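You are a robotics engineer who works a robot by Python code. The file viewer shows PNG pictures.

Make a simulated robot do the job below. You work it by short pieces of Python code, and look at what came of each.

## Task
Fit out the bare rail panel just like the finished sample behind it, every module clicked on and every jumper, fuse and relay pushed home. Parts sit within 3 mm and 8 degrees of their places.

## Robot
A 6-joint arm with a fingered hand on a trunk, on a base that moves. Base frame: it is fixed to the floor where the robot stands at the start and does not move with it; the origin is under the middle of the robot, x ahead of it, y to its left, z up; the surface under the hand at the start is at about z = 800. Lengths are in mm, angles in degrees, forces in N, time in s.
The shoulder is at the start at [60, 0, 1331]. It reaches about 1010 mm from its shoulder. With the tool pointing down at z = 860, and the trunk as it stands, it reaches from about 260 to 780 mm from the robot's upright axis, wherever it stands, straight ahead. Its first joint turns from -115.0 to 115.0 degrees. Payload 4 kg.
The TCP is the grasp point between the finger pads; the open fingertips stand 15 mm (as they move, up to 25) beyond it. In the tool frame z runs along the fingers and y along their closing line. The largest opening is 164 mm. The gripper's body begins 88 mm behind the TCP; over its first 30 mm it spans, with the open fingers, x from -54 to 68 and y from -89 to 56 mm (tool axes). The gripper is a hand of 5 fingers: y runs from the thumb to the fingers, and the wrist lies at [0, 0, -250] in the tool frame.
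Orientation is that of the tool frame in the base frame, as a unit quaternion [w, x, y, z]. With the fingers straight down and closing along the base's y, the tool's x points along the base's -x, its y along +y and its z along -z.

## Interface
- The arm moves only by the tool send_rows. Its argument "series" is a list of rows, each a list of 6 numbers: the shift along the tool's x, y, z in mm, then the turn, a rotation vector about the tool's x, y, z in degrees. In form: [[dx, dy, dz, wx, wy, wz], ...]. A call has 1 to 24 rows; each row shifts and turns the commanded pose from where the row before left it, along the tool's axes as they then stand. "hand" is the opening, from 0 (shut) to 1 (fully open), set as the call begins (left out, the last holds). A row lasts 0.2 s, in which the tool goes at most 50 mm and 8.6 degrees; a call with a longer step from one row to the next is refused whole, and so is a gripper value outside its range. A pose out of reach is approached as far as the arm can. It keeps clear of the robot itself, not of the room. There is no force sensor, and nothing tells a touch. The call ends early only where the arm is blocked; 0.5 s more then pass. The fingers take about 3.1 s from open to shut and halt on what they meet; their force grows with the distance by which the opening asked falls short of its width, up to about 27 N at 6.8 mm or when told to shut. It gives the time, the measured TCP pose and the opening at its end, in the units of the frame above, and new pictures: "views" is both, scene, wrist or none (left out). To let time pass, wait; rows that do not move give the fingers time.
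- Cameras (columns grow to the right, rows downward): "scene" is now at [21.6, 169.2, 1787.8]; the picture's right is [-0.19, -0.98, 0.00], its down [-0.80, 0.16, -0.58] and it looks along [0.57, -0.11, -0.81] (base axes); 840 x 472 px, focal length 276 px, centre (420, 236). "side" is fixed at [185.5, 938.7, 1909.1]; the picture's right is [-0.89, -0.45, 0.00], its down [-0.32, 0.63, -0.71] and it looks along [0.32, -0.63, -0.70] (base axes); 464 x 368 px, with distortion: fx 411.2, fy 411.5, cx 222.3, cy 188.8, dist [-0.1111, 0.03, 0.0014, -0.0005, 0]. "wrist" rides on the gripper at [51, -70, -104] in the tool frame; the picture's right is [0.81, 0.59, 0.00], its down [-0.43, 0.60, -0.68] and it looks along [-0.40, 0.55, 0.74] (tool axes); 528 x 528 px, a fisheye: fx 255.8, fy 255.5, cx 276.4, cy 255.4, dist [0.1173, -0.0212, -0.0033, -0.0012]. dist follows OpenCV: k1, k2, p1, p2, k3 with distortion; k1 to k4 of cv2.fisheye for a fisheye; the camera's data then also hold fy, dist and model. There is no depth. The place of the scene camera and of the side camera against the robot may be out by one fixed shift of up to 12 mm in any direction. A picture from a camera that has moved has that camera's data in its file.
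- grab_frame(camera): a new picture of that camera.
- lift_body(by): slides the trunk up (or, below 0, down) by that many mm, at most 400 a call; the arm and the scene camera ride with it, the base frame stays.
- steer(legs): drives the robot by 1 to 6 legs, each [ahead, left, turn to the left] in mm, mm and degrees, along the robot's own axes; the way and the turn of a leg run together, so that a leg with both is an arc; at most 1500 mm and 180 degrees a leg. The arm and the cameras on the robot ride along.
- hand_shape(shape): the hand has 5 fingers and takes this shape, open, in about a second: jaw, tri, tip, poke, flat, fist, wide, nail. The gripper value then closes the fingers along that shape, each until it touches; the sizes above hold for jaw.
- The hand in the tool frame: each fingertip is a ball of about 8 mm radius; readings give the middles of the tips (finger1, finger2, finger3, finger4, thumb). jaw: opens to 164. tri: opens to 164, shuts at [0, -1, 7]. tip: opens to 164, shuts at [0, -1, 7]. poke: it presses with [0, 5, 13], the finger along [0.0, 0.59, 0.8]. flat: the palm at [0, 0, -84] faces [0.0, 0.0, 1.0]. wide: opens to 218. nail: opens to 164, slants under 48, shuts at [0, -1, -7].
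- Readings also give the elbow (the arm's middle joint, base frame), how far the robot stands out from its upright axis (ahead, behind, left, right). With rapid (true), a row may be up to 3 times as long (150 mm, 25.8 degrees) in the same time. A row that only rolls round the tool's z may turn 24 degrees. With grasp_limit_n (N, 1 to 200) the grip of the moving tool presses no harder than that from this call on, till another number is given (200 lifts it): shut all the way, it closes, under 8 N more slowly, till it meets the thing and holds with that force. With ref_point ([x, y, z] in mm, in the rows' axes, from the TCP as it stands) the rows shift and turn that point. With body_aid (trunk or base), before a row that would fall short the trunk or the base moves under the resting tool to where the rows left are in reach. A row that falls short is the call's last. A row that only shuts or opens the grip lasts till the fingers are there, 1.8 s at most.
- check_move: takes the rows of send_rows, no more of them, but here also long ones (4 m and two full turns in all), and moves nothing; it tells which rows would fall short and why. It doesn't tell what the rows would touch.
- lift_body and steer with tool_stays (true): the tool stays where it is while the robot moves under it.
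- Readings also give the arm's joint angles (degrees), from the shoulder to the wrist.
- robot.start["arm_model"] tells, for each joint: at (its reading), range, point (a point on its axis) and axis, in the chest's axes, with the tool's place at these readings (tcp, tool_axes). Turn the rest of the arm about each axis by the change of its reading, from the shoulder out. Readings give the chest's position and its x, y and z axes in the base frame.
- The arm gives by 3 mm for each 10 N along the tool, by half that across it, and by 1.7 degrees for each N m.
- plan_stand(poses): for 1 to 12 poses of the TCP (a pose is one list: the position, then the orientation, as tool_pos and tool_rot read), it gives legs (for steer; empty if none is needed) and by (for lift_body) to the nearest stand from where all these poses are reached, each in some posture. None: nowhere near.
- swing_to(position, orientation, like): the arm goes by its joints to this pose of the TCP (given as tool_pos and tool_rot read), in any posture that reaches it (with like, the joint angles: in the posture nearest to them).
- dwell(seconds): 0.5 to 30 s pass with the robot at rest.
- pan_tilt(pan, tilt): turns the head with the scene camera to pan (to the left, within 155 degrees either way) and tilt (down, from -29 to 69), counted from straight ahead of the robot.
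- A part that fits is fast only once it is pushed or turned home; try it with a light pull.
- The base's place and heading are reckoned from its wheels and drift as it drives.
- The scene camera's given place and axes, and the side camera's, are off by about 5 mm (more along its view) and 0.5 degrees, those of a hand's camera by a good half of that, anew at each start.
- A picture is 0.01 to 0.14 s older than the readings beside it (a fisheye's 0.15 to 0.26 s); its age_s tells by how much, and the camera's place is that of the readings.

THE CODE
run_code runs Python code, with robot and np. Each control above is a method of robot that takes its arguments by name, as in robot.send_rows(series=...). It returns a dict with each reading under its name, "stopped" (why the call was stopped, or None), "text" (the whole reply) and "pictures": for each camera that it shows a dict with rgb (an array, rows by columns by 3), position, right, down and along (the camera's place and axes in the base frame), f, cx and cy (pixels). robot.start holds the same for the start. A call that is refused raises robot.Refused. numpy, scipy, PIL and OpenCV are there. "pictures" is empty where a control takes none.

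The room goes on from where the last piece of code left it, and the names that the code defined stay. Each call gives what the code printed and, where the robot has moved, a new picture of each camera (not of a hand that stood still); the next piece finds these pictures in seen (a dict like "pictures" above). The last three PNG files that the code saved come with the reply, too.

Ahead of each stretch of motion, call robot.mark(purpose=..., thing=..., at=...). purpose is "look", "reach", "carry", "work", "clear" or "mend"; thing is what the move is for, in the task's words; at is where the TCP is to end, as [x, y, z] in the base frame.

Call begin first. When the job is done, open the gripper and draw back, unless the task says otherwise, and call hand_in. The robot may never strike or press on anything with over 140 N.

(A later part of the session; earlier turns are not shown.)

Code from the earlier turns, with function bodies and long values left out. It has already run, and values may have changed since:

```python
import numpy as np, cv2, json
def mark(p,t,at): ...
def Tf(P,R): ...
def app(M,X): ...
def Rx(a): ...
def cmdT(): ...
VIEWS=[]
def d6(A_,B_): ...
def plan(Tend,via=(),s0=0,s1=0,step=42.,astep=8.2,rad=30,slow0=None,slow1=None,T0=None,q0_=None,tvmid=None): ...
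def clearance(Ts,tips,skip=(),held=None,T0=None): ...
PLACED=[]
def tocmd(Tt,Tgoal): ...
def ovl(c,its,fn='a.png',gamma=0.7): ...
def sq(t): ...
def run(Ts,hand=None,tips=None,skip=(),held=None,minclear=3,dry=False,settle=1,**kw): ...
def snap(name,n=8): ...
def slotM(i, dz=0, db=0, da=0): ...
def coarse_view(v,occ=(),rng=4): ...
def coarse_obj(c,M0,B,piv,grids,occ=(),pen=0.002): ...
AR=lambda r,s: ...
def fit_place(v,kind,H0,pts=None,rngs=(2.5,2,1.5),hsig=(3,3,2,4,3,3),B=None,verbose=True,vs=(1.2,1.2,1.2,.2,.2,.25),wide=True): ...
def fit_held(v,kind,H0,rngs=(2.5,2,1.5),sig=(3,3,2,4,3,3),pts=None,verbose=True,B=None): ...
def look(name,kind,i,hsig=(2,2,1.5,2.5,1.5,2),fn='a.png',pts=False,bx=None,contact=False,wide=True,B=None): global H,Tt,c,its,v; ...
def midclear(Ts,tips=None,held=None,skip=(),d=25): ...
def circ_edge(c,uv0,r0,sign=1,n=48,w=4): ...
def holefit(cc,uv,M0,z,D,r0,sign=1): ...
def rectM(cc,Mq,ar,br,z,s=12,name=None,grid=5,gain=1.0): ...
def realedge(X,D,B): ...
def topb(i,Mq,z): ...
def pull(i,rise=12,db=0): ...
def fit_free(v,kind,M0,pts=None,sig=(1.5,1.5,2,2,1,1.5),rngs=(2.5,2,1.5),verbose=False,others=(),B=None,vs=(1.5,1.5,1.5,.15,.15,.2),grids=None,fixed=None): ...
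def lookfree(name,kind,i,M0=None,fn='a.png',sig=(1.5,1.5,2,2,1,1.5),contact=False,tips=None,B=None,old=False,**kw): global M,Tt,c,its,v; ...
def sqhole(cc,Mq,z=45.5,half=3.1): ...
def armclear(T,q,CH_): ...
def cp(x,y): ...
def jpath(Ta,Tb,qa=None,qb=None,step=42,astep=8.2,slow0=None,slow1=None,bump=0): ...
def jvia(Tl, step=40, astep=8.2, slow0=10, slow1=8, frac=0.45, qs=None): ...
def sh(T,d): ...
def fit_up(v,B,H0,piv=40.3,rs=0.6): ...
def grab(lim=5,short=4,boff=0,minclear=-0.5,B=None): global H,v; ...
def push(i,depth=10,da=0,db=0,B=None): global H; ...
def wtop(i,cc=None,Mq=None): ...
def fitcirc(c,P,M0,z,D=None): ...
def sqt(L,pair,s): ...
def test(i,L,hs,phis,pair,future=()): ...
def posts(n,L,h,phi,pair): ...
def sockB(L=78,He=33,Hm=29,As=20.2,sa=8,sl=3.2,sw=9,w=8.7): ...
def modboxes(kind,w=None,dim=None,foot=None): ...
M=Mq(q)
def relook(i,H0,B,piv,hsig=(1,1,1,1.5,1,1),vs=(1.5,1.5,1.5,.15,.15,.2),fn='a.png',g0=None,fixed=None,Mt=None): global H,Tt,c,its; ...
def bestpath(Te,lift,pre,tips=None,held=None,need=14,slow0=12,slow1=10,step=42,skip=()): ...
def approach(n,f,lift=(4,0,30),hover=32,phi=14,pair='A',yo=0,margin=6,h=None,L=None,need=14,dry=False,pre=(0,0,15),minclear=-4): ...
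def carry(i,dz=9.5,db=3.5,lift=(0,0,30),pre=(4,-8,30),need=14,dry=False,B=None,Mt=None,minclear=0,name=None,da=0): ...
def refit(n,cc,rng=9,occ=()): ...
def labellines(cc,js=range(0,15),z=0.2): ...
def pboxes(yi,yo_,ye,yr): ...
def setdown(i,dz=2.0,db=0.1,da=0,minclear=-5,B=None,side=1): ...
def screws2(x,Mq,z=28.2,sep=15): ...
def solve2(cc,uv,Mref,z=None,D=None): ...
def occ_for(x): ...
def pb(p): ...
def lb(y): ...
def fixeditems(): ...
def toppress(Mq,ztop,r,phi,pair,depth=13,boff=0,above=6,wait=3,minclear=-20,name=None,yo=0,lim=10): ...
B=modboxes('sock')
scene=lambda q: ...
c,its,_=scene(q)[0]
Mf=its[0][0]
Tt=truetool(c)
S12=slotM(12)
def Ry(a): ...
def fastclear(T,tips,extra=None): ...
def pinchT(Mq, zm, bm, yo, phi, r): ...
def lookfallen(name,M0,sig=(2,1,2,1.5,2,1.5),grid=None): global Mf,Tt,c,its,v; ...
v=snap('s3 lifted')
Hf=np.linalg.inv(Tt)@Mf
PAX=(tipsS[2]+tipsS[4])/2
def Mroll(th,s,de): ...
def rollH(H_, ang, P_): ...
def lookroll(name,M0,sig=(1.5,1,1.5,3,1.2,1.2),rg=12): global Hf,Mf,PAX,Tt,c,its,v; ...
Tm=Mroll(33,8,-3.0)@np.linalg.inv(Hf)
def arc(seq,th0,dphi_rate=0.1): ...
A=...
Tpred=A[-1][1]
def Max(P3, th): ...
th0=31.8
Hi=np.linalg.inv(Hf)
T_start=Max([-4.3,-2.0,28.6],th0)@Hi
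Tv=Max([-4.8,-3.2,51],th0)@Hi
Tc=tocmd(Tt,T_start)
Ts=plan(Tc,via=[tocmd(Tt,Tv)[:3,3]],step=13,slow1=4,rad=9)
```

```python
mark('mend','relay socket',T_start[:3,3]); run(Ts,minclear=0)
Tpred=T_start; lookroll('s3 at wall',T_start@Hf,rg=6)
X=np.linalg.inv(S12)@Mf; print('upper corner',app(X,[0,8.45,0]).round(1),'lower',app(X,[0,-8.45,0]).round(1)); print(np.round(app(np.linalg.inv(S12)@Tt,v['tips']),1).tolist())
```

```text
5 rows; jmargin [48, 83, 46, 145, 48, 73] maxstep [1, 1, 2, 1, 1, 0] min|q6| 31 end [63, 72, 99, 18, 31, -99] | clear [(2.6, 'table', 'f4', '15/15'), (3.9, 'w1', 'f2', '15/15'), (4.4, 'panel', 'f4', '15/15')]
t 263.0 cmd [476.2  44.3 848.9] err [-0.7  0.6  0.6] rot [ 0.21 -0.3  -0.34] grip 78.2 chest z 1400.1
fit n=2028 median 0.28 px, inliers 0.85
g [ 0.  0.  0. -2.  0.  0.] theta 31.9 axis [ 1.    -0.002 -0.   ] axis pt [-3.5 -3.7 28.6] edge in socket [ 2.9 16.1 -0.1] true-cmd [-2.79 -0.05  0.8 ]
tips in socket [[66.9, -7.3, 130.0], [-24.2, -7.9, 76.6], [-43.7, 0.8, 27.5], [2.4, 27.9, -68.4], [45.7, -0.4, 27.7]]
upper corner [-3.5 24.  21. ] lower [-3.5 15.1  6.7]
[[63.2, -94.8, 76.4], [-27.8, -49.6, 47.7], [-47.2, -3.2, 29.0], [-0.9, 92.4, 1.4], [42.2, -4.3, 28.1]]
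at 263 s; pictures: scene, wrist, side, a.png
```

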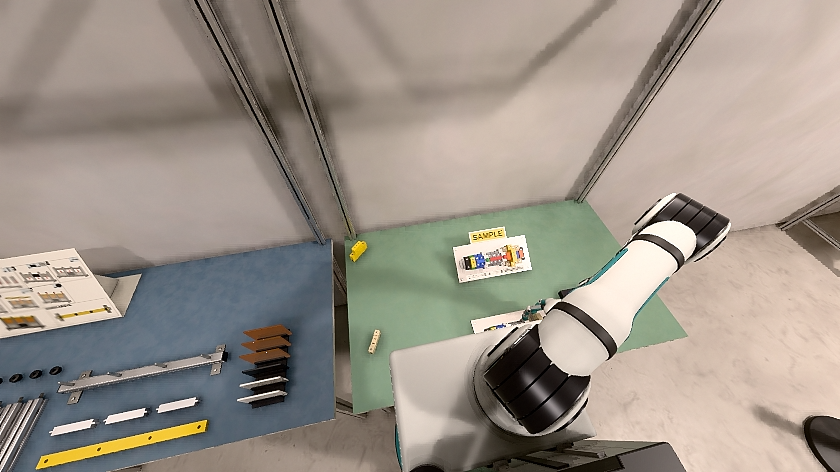

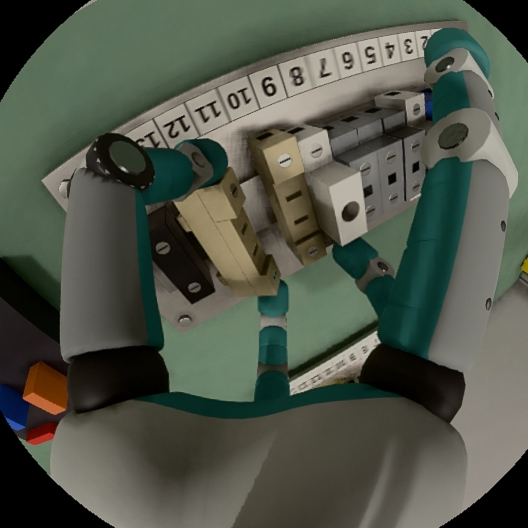

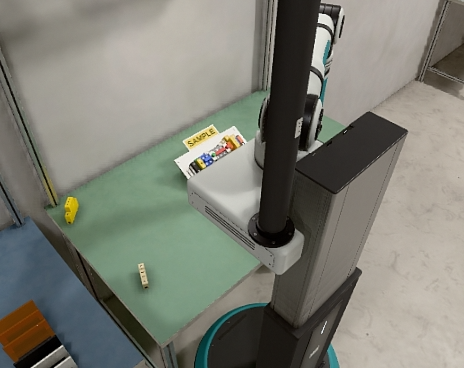

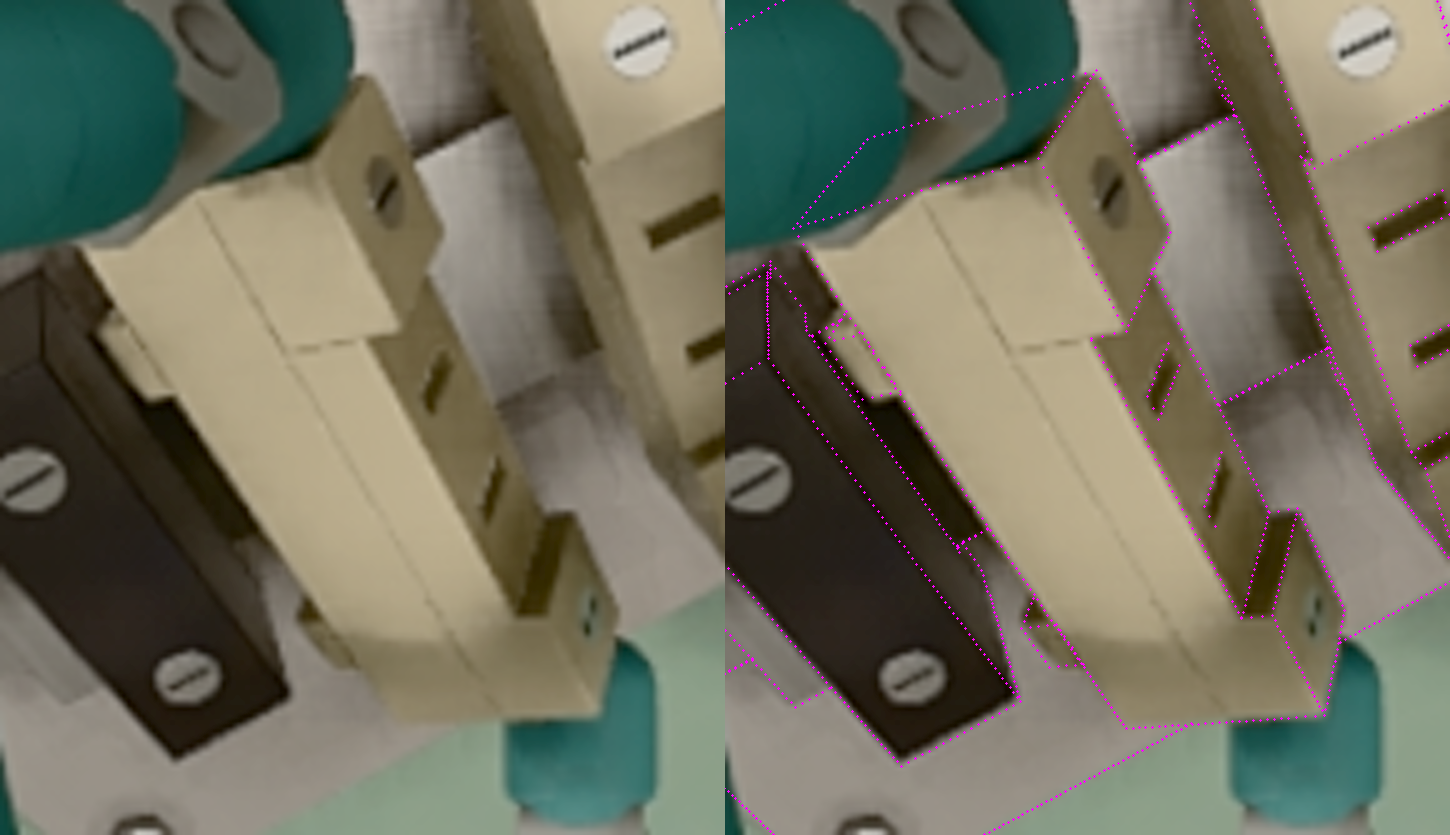

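```python
def warc(seq,th0,rate=0.0):
    out=[]
    for th,a_,bw,zc in seq:
        p=Rx(90-th)@(np.array([0,8.45,0])-PAX); P3=np.array([a_,bw,zc])-p*[0,1,1]
        Hn=rollH(Hf,(th-th0)*(1+rate),PAX); T=Max(P3,th)@np.linalg.inv(Hn); out.append((tocmd(Tt,T),T,Hn,P3))
    return out
A=warc([(31.9,-3.5,28.6,21),(33,-3.5,31.0,20.8),(39,-3.4,31.4,20.5),(45,-3.3,31.4,20.2),(51,-3,31.4,19.8),(58,-2.6,31.2,19.2)],31.9)
for a in A: print(a[3].round(1),clearance([a[1]],v['tips'])[:2])
mark('mend','relay socket',A[-1][1][:3,3]); run([a[0] for a in A],minclear=0)
Tpred=A[-1][1]; lookroll('s3 wall 1',Tpred@A[-1][2],rg=30)
X=np.linalg.inv(S12)@Mf; print('upper corner',app(X,[0,8.45,0]).round(1),'lower',app(X,[0,-8.45,0]).round(1)); print(np.round(app(np.linalg.inv(S12)@Tt,v['tips']),1).tolist())
```

```text
[-3.5  0.8 28.5] [(1.1, 'w1', 'f2', '1/1'), (3.3, 'table', 'f4', '1/1')]
[-3.5  3.4 28.9] [(1.5, 'w1', 'f2', '1/1'), (3.6, 'table', 'f4', '1/1')]
[-3.4  4.7 31.4] [(1.9, 'w1', 'f2', '1/1'), (6.1, 'table', 'f4', '1/1')]
[-3.3  6.  33.8] [(2.4, 'w1', 'f2', '1/1'), (8.6, 'table', 'f4', '1/1')]
[-3.   7.6 36. ] [(3.3, 'w1', 'f2', '1/1'), (10.7, 'table', 'f4', '1/1')]
[-2.6  9.6 38.2] [(4.9, 'w1', 'f2', '1/1'), (12.9, 'table', 'f4', '1/1')]
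6 rows; jmargin [48, 83, 49, 146, 49, 73] maxstep [0, 1, 2, 1, 1, 1] min|q6| 30 end [64, 71, 98, 17, 32, -98] | clear [(2.6, 'table', 'f4', '1/18'), (3.8, 'w1', 'f2', '3/18'), (5.9, 'panel', 'f4', '1/18')]
t 264.5 cmd [475.4  31.  858.5] err [-0.6  2.2  0.4] rot [-0.07 -0.03  0.17] grip 78.1 chest z 1400.1
fit n=1914 median 0.26 px, inliers 0.88
g [-1. -1.  0. -4.  0.  0.] theta 61.6 axis [ 1.    -0.001 -0.004] axis pt [-3.8  8.6 35.8] edge in socket [ 3.4 13.5 11. ] true-cmd [-2.69  0.43 -1.15]
tips in socket [[68.1, -56.1, 113.2], [-23.1, -30.7, 66.4], [-43.1, -0.3, 27.7], [2.8, 72.9, -41.4], [46.7, 0.8, 27.9]]
upper corner [-3.9 29.  15.3] lower [-3.9 14.1  7.3]
[[64.4, -81.6, 83.9], [-26.9, -37.0, 55.2], [-46.9, 8.2, 35.7], [-1.0, 105.4, 9.5], [42.8, 9.0, 36.0]]
at 265 s; pictures: scene, wrist, side, a.png
```

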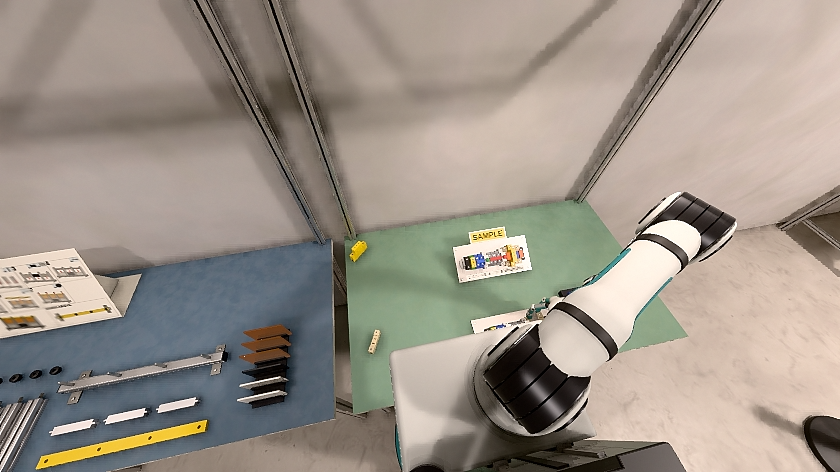

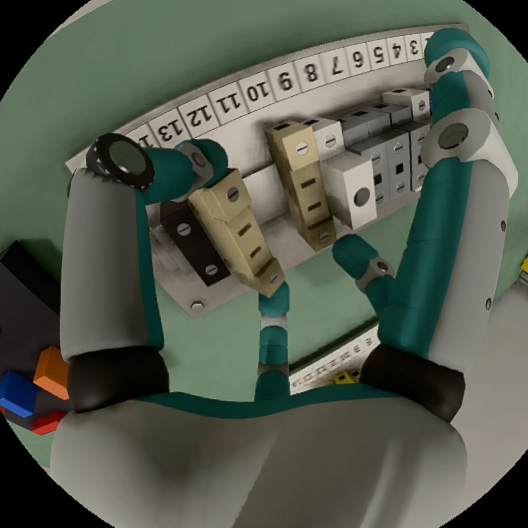

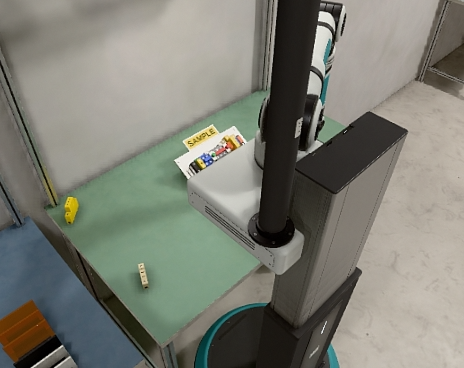

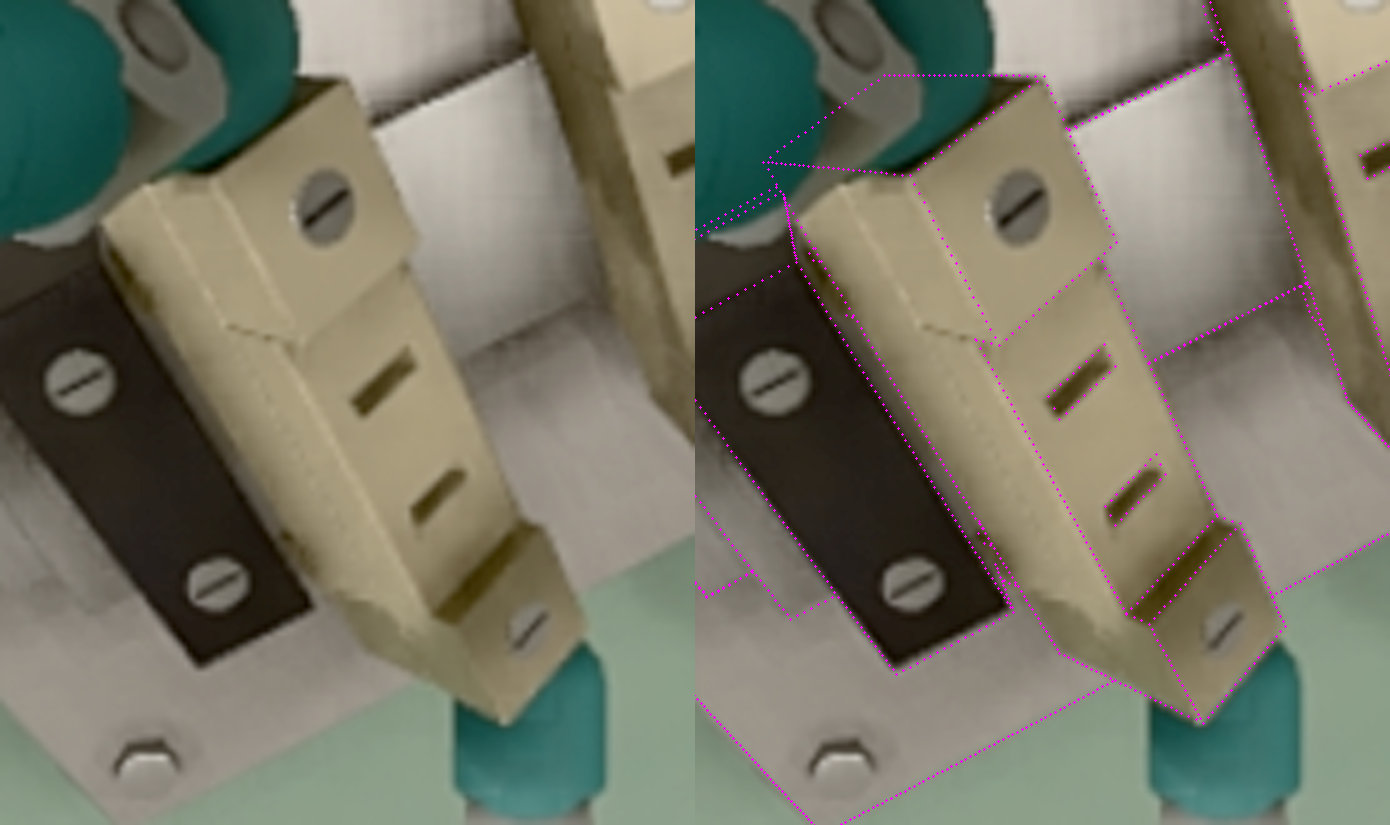

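```python
th0=61.6; out=[]
for P3,th,dr in [([-3.2,11.5,36.3],68,0.7),([-2.2,14.5,36.7],76,1.5),([-1.0,17.3,37],83,2.3),([-0.2,19.3,37],88,3.0)]:
    Hn=rollH(Hf,th-th0+dr,PAX); T=Max(P3,th)@np.linalg.inv(Hn); out.append((tocmd(Tt,T),T,Hn)); print(clearance([T],v['tips'])[:2])
mark('mend','relay socket',out[-1][1][:3,3]); run([a[0] for a in out],minclear=0)
Tpred=out[-1][1]; lookroll('s3 wall 2',Tpred@out[-1][2],rg=12)
print('vs slot 13',d6(slotM(13),Mf).round(2)); print(np.round(app(np.linalg.inv(S12)@Tt,v['tips']),1).tolist())
```

```text
[(5.5, 'w1', 'f2', '1/1'), (13.1, 'table', 'f4', '1/1')]
[(7.3, 'w1', 'f2', '1/1'), (14.0, 's2', 'f2', '1/1')]
[(9.2, 'w1', 'f2', '1/1'), (13.3, 'k2', 'f3', '1/1')]
[(10.6, 'w1', 'f2', '1/1'), (11.8, 'k2', 'f3', '1/1')]
4 rows; jmargin [48, 84, 48, 148, 49, 75] maxstep [0, 0, 1, 1, 1, 1] min|q6| 29 end [64, 70, 99, 15, 29, -97] | clear [(6.8, 'w1', 'f2', '1/12'), (12.8, 'table', 'f4', '1/12'), (13.6, 'k2', 'th', '12/12')]
t 265.8 cmd [471.7  20.9 859.2] err [0.5 0.3 1.1] rot [ 0.14 -0.14  0.01] grip 78.1 chest z 1400.1
fit n=1838 median 0.25 px, inliers 0.88
g [  1.   1.   1. -10.   0.   0.] theta 96.4 axis [1.    0.003 0.02 ] axis pt [ 1.  20.1 39.1] edge in socket [-1.7  8.6 15.3] true-cmd [-2.54 -0.48  0.98]
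tips in socket [[67.4, -97.5, 58.1], [-24.3, -48.8, 38.3], [-44.4, -1.0, 26.5], [1.4, 99.0, 15.3], [45.3, -0.4, 25.4]]
vs slot 13 [ 1.530e+00 -1.000e-02  1.316e+01 -6.390e+00 -1.170e+00  1.300e-01]
[[67.8, -72.2, 83.1], [-23.5, -26.3, 56.1], [-43.4, 19.8, 38.7], [2.5, 118.1, 17.4], [46.3, 20.5, 39.4]]
at 266 s; pictures: scene, wrist, side, a.png
```

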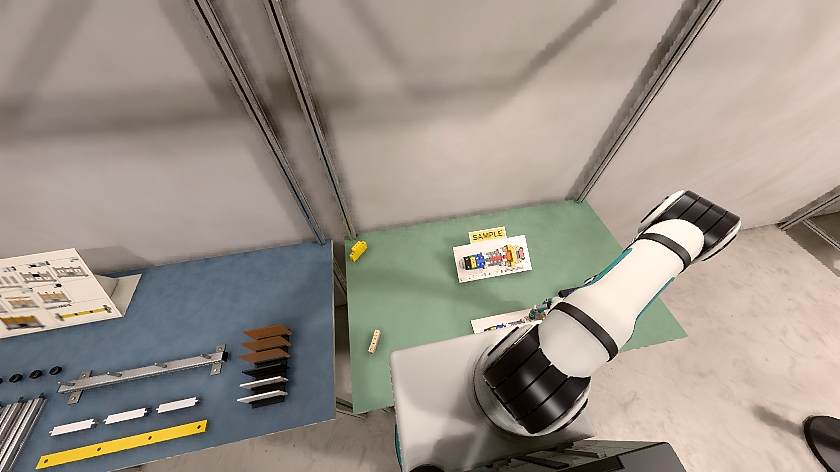

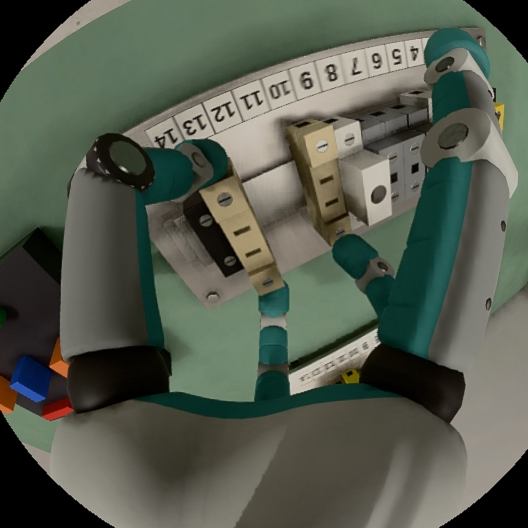

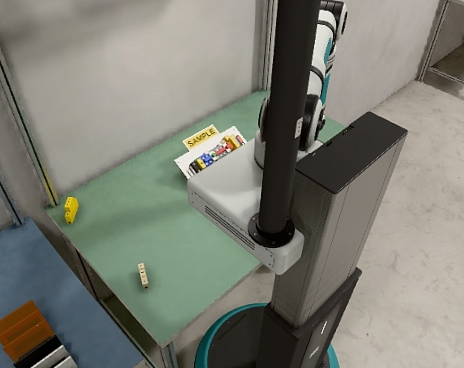

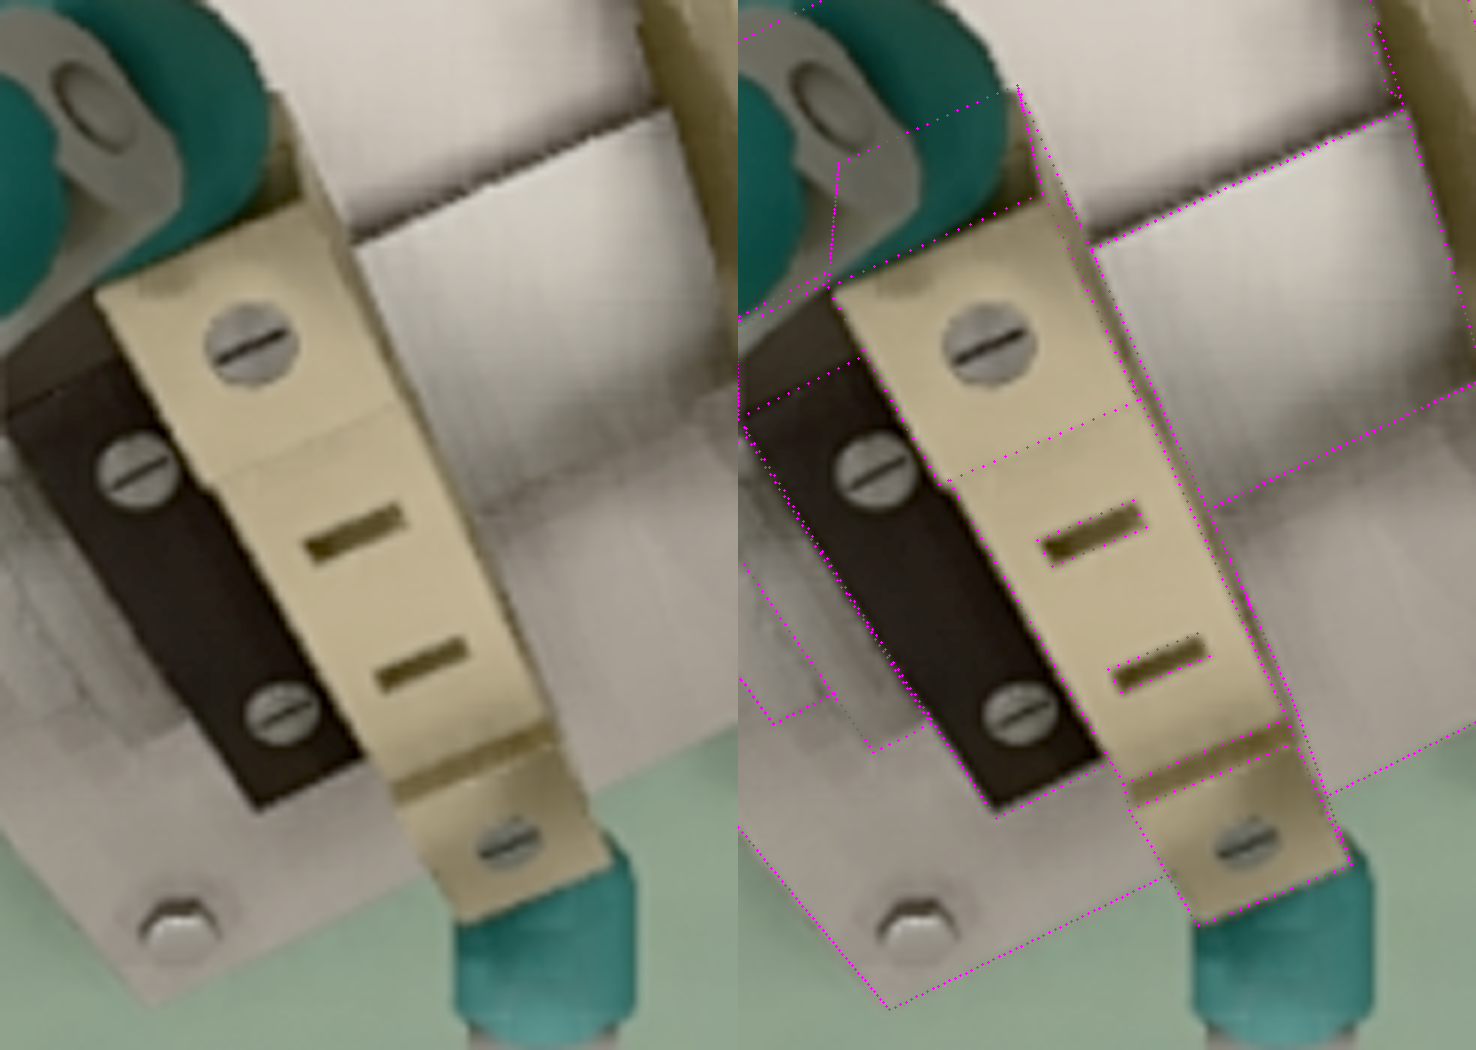

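```python
H=Hf.copy(); Hi=np.linalg.inv(H)
def slotL(i,dz,db,da=0,lean=0): return slotM(i,dz=dz,db=db,da=da)@Tf([0,0,0],Rx(-lean))
Tg=[slotL(13,11,-0.3,0.6,4)@Hi,slotL(13,8,-0.1,0,2.2)@Hi]
for T in Tg+[slotL(13,1,0,0,2.2)@Hi]: print(clearance([T],v['tips'],held=(H,B)))
mark('mend','relay socket',(slotL(13,2,0,0,2.2)@Hi)[:3,3]); run([tocmd(Tt,T) for T in Tg],minclear=0)
v=snap('s3 over 13 again'); relook(13,H,B,26.5,hsig=(1,1,1,2,1,1))
```

```text
[(1.5, 'k2', 'held', '1/1'), (5.5, 'panel', 'held', '1/1'), (9.7, 'w1', 'f2', '1/1'), (11.9, 's2', 'f2', '1/1')]
[(1.4, 'k2', 'held', '1/1'), (2.9, 'panel', 'held', '1/1'), (7.4, 's2', 'f2', '1/1'), (8.7, 'w1', 'f2', '1/1')]
[(0.4, 's2', 'f2', '1/1'), (0.8, 'panel', 'held', '1/1'), (1.3, 'k2', 'held', '1/1'), (8.7, 'w1', 'f2', '1/1')]
2 rows; jmargin [48, 86, 44, 146, 56, 73] maxstep [1, 0, 2, 2, 4, 2] min|q6| 22 end [63, 69, 103, 18, 22, -99] | clear [(6.1, 's2', 'f2', '6/6'), (9.4, 'w1', 'f2', '6/6'), (11.3, 'k2', 'th', '6/6')]
t 266.4 cmd [472.5  23.6 853.2] err [-0.2 -0.   1.5] rot [0.04 0.38 0.38] grip 77.9 chest z 1400.1
fit n=1632 median 0.26 px, inliers 0.86
  dv [ 0.13 -3.45 -2.36 -0.79  0.81 -0.1 ] dh [-0.02  0.24 -0.23  3.14  0.07 -0.08]
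vs place [ 0.82  1.6   9.44  0.05 -0.03  0.09]  tool true-cmd [-3.35 -1.04  2.89]
tips in part [[67.5, -95.7, 63.7], [-24.2, -48.3, 41.1], [-43.4, 0.5, 25.6], [1.3, 98.0, 10.2], [45.3, -0.7, 25.8]]
at 266 s; pictures: scene, wrist, side, a.png
```

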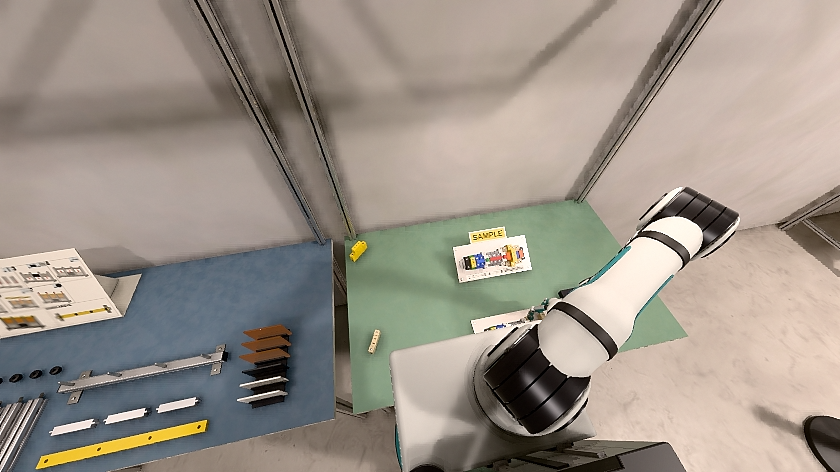

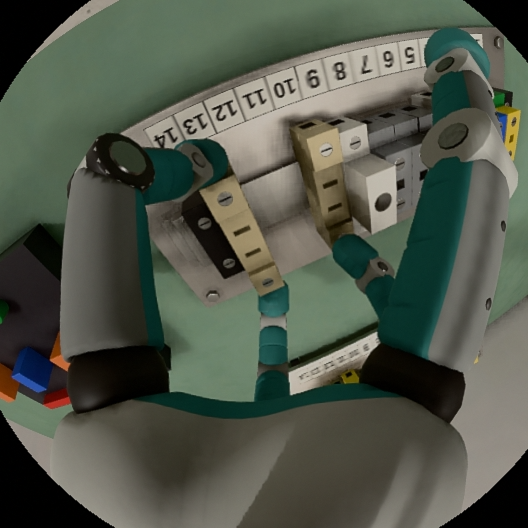

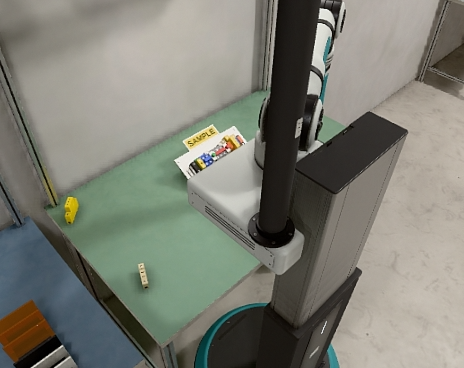

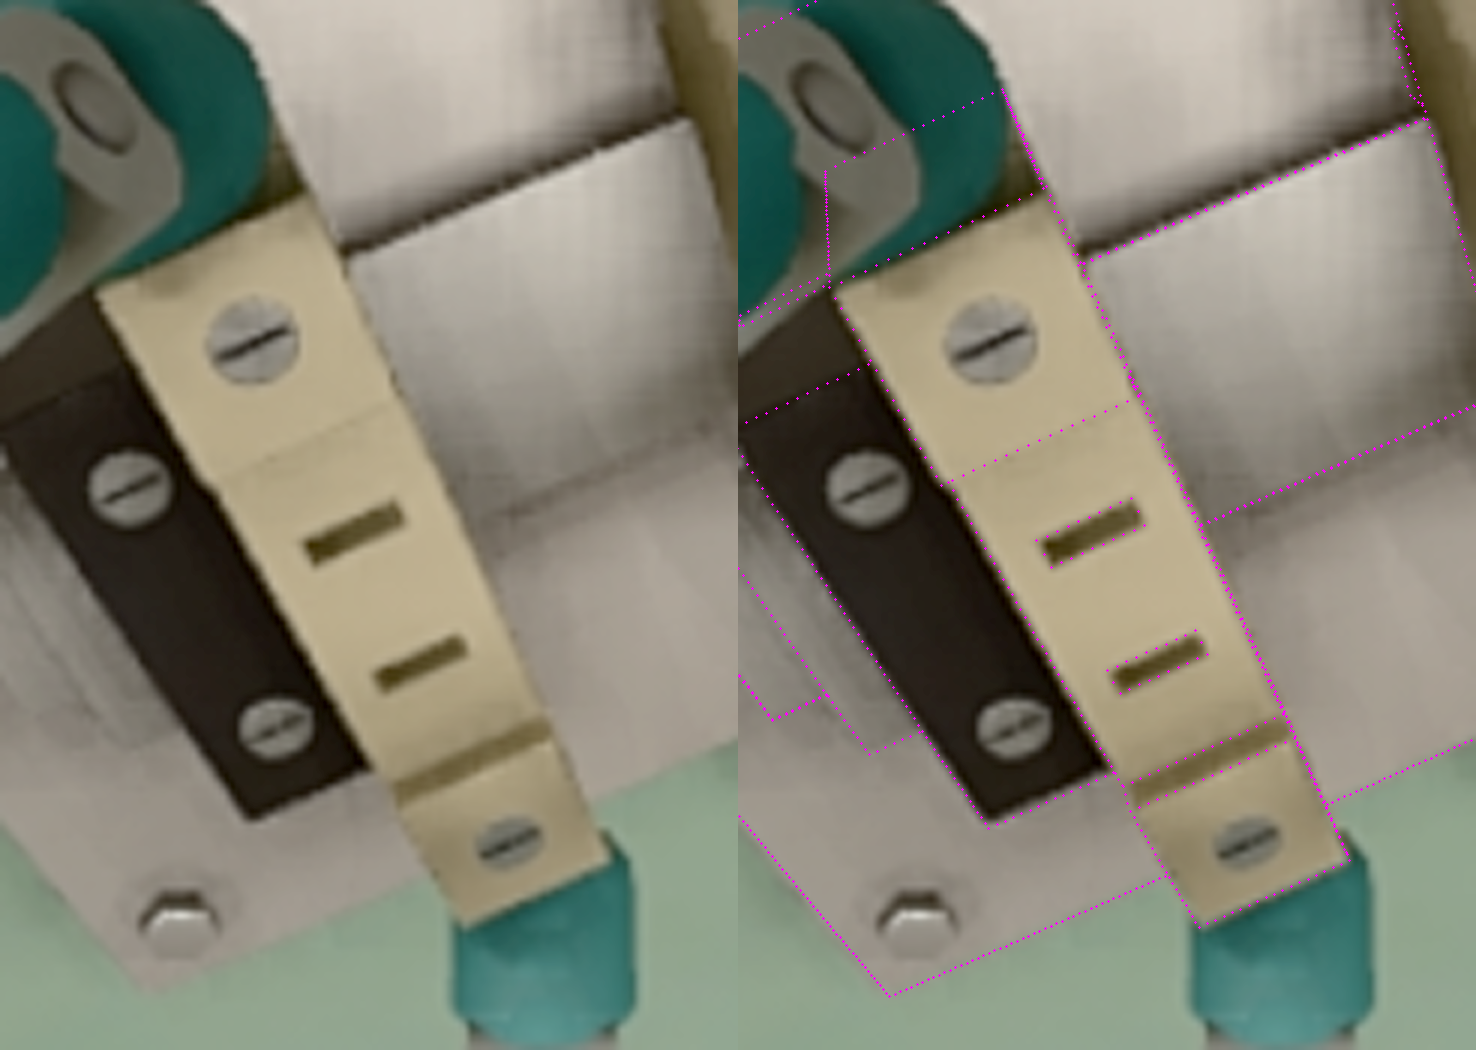

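```python
Hi=np.linalg.inv(H)
seq=[(7.4,1.1,0.1,0.5),(5.8,0.9,-0.1,1.0),(3.8,0.9,-0.1,1.0),(2.0,0.9,-0.1,1.0),(0.6,0.9,-0.1,1.0)]
Tg=[slotL(13,*s_)@Hi for s_ in seq]
run([tocmd(Tt,T) for T in Tg],minclear=-5)
v=snap('s3 set again'); v['contact']=True; relook(13,H,B,26.5,hsig=(1,1,2,2,1,1))
```

```text
5 rows; jmargin [48, 84, 45, 145, 57, 72] maxstep [0, 1, 1, 1, 1, 1] min|q6| 22 end [64, 71, 101, 19, 24, -100] | clear [(-1.8, 's2', 'f2', '15/15'), (9.6, 'w1', 'f2', '1/15'), (9.9, 'k2', 'th', '15/15')]
t 267.7 cmd [473.4  23.5 844.6] err [-0.7 -0.9  3.4] rot [-0.08 -0.21 -0.18] grip 78.6 chest z 1400.2
fit n=1714 median 0.32 px, inliers 0.82
  dv [-0.73 -2.02  0.59 -0.22 -0.14  0.01] dh [ 1.61  0.06  1.48  0.44 -2.57  0.  ]
vs place [ 2.35  2.07  2.93  0.64 -2.3  -0.51]  tool true-cmd [-3.02 -1.02  3.46]
tips in part [[67.4, -95.5, 60.0], [-26.8, -48.9, 41.0], [-45.1, 0.5, 26.2], [-1.1, 97.8, 8.0], [45.9, 0.4, 22.5]]
at 268 s; pictures: scene, wrist, side, a.png
```

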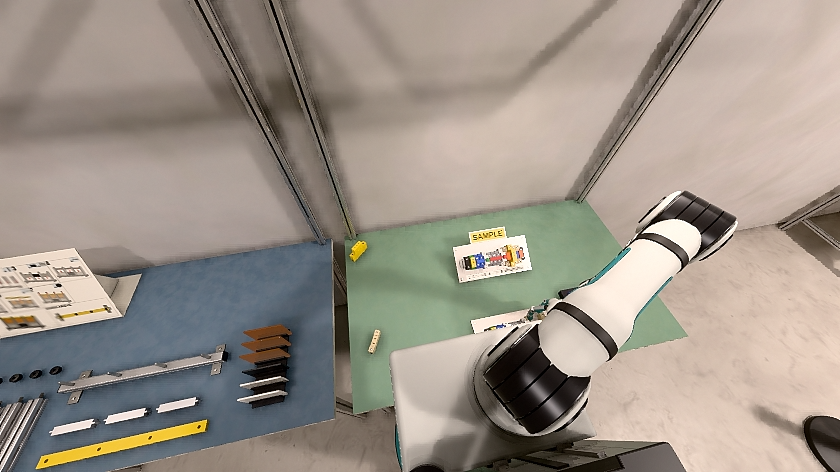

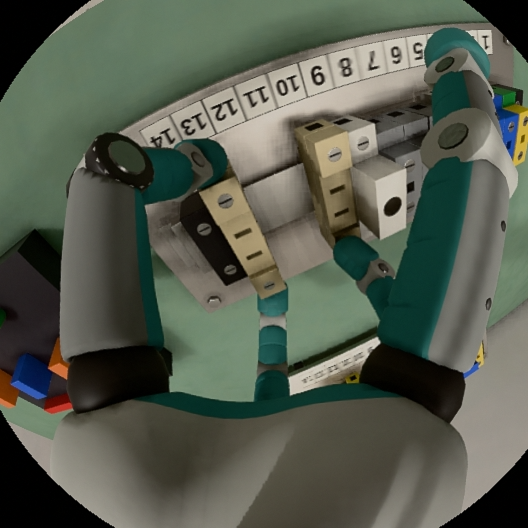

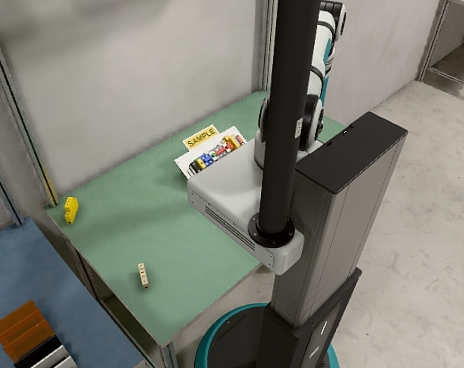

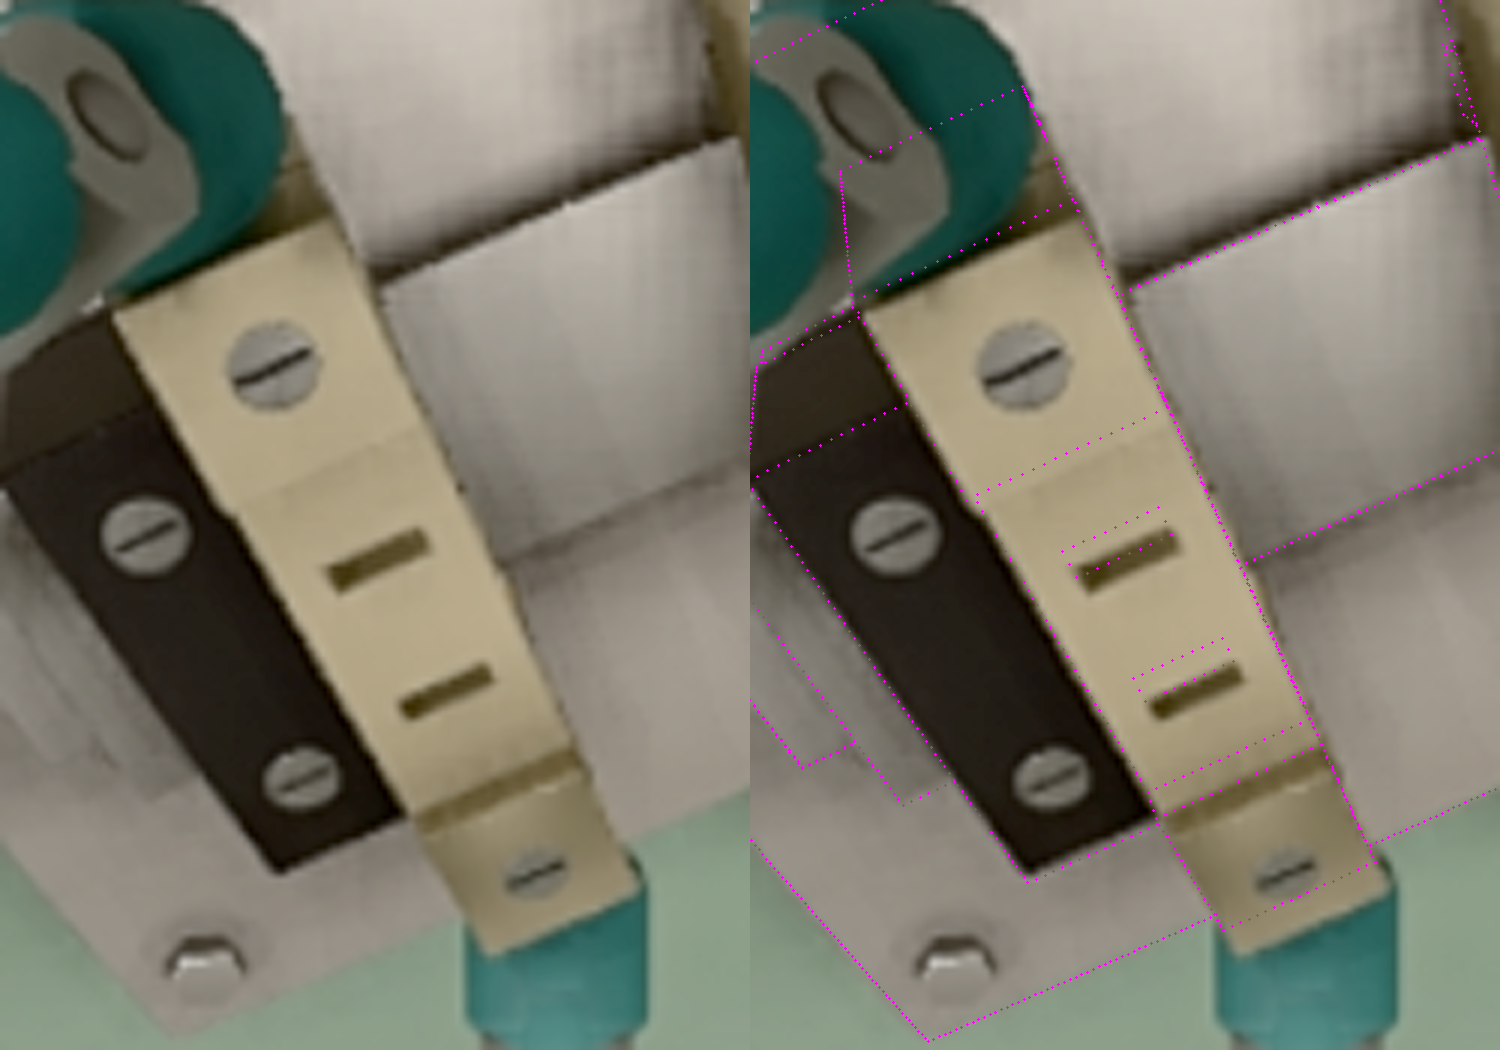

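```python
lookfree('x','sock',13,slotM(13,dz=3.5,db=1.3),sig=(1.5,1.5,2.5,2,2,1.5),B=B,old=True,grids=[AR(3,.5),AR(2,.5),AR(3,.5),[0],AR(3,1),[0]])
print('tips in part',np.round(app(np.linalg.inv(M)@Tt,v['tips']),1).tolist())
for w in VIEWS:
    if w['name'].startswith('s2') or w['name'].startswith('s3'): print(w['name'],np.round(w['Tc'][:3,3],1),np.round(w['Tt'][:3,3]-w['Tc'][:3,3],1))
```

```text
fit n=1389 median 0.31 px, inliers 0.84
module vs slot [-0.76  2.07  3.94  0.78  0.53 -0.25] true-cmd [-3.03 -1.03  3.45] dv [-0.74 -2.04  0.6  -0.24 -0.11 -0.01]
tips in slot [[66.5, -94.7, 64.5], [-26.5, -47.0, 42.3], [-43.8, 2.7, 27.2], [1.7, 99.8, 11.9], [47.3, 1.9, 27.2]]
tips in part [[67.1, -95.6, 62.5], [-25.9, -48.7, 38.8], [-43.2, 0.7, 22.9], [2.0, 97.8, 6.6], [47.8, 0.3, 23.7]]
s2 hover [535.3 478.9 867. ] [-1.2  0.3  0.1]
s2 gripped [535.8 480.1 830.5] [-0.2  0.9 -0.1]
s2 over [470.6  45.6 852.2] [-0.1 -0.5  0.3]
s2 set [472.9  51.1 843.6] [0.  1.6 1. ]
s2 standing [472.9  51.1 862.6] [-0.1  0.8  0.8]
s2 press [474.4  55.4 845.4] [-0.9 -1.8 10.5]
s3 hover [817.8 677.3 872.7] [-1.4  1.4  0.6]
s3 gripped [819.9 677.  838.1] [-1.4  2.  -0.6]
s3 over [471.5  28.4 859.3] [-1.1  1.6  0.4]
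s3 set [472.3  23.7 850.4] [-0.8  0.7  0.9]
s3 standing [472.3  23.7 870.4] [-0.   0.2 -0.7]
s3 fallen [472.3  23.7 870.4] [-0.   0.2 -0.7]
s3 before push [484.8  54.2 833.3] [-1.5  0.8 -0.3]
s3 pushed [501.8  53.6 832.5] [ 1.   1.6 -0.2]
s3 repinched [492.1  51.4 832.3] [-1.3  1.7 -1.4]
s3 lifted [492.1  45.6 859.6] [-1.7  1.8  1. ]
s3 lifted again [492.1  45.6 859.6] [-1.7  1.8  1. ]
s3 at edge [473.9  39.8 861. ] [-1.5 -0.3 -1.3]
s3 half rolled [473.7  26.3 873. ] [0.3 0.5 1.5]
s3 at edge 2 [473.4  32.5 867.1] [-0.1  0.7 -0.3]
s3 rolled 2 [473.8  17.7 872.4] [0.3 1.1 0.5]
s3 at wall [476.2  44.3 848.9] [-0.7  0.6  0.6]
s3 wall 1 [475.4  31.  858.5] [-0.6  2.2  0.4]
s3 wall 2 [471.7  20.9 859.2] [0.5 0.3 1.1]
s3 over 13 again [472.5  23.6 853.2] [-0.2 -0.   1.5]
s3 set again [473.4  23.5 844.6] [-0.7 -0.9  3.4]
at 268 s; pictures: a.png
```

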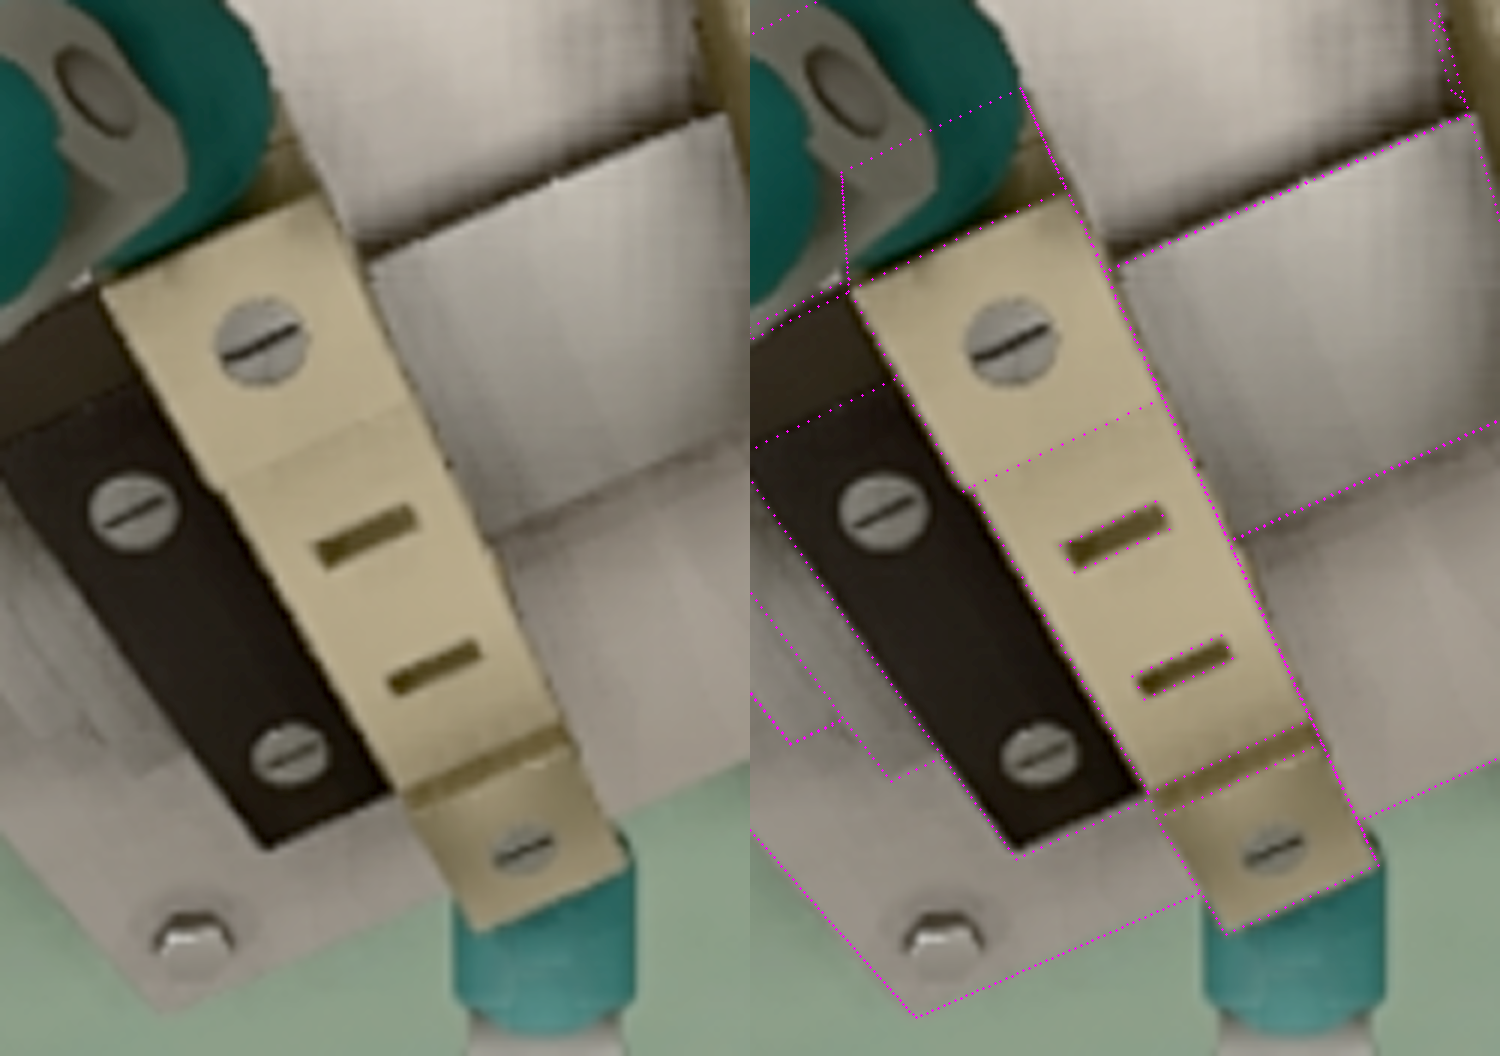

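```python
keep=(v,M.copy(),Tt.copy(),c,its)
print([w['name'] for w in VIEWS])
def oldfit(name,kind,i,M0,excl,fn,B=None,k=0):
    w=[w for w in VIEWS if w['name']==name][k]; P0=PLACED[:]; PLACED[:]=[p for p in P0 if p[0] not in excl]
    try:
        M_,T_,c_,its_=fit_free(w,kind,M0,sig=(1.5,1.5,2.5,3,2,1.5),B=B,grids=[AR(2,.5),AR(2,.5),AR(3,.5),AR(4,2),AR(2,1),[0]])
        print(name,d6(slotM(i),M_).round(2),'tips',app(np.linalg.inv(slotM(i))@T_,w['tips']).round(1).tolist()); ovl(c_,its_,fn)
    finally: PLACED[:]=P0
oldfit('s2 standing','sock',10,slotM(10,dz=3),('s2','k2'),'a.png',B)
oldfit('s2 set','sock',10,slotM(10,dz=3),('s2','k2'),'b.png',B)
oldfit('s3 set','sock',13,slotM(13,dz=4,db=1),(),'c.png',B)
```

```text
['wr2', 'k1 hover', 'k1 hover2', 'k1 hover3', 'k1 at grasp', 'k1 gripped', 'k1 over slot', 'k1 low', 'k1 seat', 'k1 press', 'k1 released', 'k1 before press', 'k1 before press', 'k1 pressed', 'k1 after press', 'k1 regrip', 'k1 pulled', 'pe hover', 'pe gripped', 'pe over slot', 'pe set', 'pe set2', 'pe press', 'pe pulled', 'pe done', 'pe done2', 'b1 hover', 'b1 gripped', 'b1 over slot', 'b1 set', 'b1 press', 'b1 pulled', 'b2 hover', 'b2 gripped', 'b2 over slot', 'b2 over', 'b2 set', 'b2 press', 'b2 pulled', 'w2 hover', 'w2 gripped', 'w2 over', 'w2 set', 'w2 press', 'w2 pulled', 'w2 lifted', 'w2 free', 'g2 hover', 'g2 gripped', 'g2 over', 'g2 set', 'g2 press', 'g2 pulled', 'g1 hover', 'g1 gripped', 'g1 over', 'g1 set', 'g1 press', 'g1 pulled', 'high over panel', 'g3 hover', 'g3 gripped', 'g3 gripped2', 'g3 over', 'g3 set', 'g3 press', 'g3 pulled', 'w1 hover', 'w1 gripped', 'w1 over', 'w1 set', 'w1 press', 'w1 pulled', 's2 hover', 's2 gripped', 's2 over', 's2 set', 's2 standing', 's2 press', 'k2 hover', 'k2 gripped', 'k2 over', 'k2 set', 'k2 standing', 'k2 press',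 'k2 after press', 'k2 pulled', 'k2 eased', 's3 hover', 's3 gripped', 's3 over', 's3 set', 's3 standing', 's3 fallen', 's3 before push', 's3 pushed', 's3 repinched', 's3 lifted', 's3 lifted again', 's3 at edge', 's3 half rolled', 's3 at edge 2', 's3 rolled 2', 's3 at wall', 's3 wall 1', 's3 wall 2', 's3 over 13 again', 's3 set again']
fit n=1374 median 0.23 px, inliers 0.90
s2 standing [ 0.13  0.8   2.39  2.44 -0.29 -0.17] tips [[0.1, -92.8, 85.1], [-48.4, -1.5, 47.3], [-29.5, 56.3, 34.1], [69.8, 106.4, 36.3], [52.0, -1.6, 49.8]]
fit n=1369 median 0.24 px, inliers 0.90
s2 set [-0.46  0.36  3.38  1.14 -0.31 -0.15] tips [[0.4, -90.1, 64.0], [-44.0, 1.0, 30.7], [-24.7, 50.5, 19.3], [67.6, 101.4, 18.9], [45.8, -0.8, 33.7]]
fit n=1312 median 0.26 px, inliers 0.86
s3 set [-0.58  2.46  4.89  2.63  0.32  0.4 ] tips [[70.0, -96.6, 68.4], [-23.6, -48.9, 44.7], [-43.9, 0.6, 32.1], [1.3, 95.0, 17.5], [46.5, 1.2, 32.0]]
at 268 s; pictures: a.png, b.png, c.png
```

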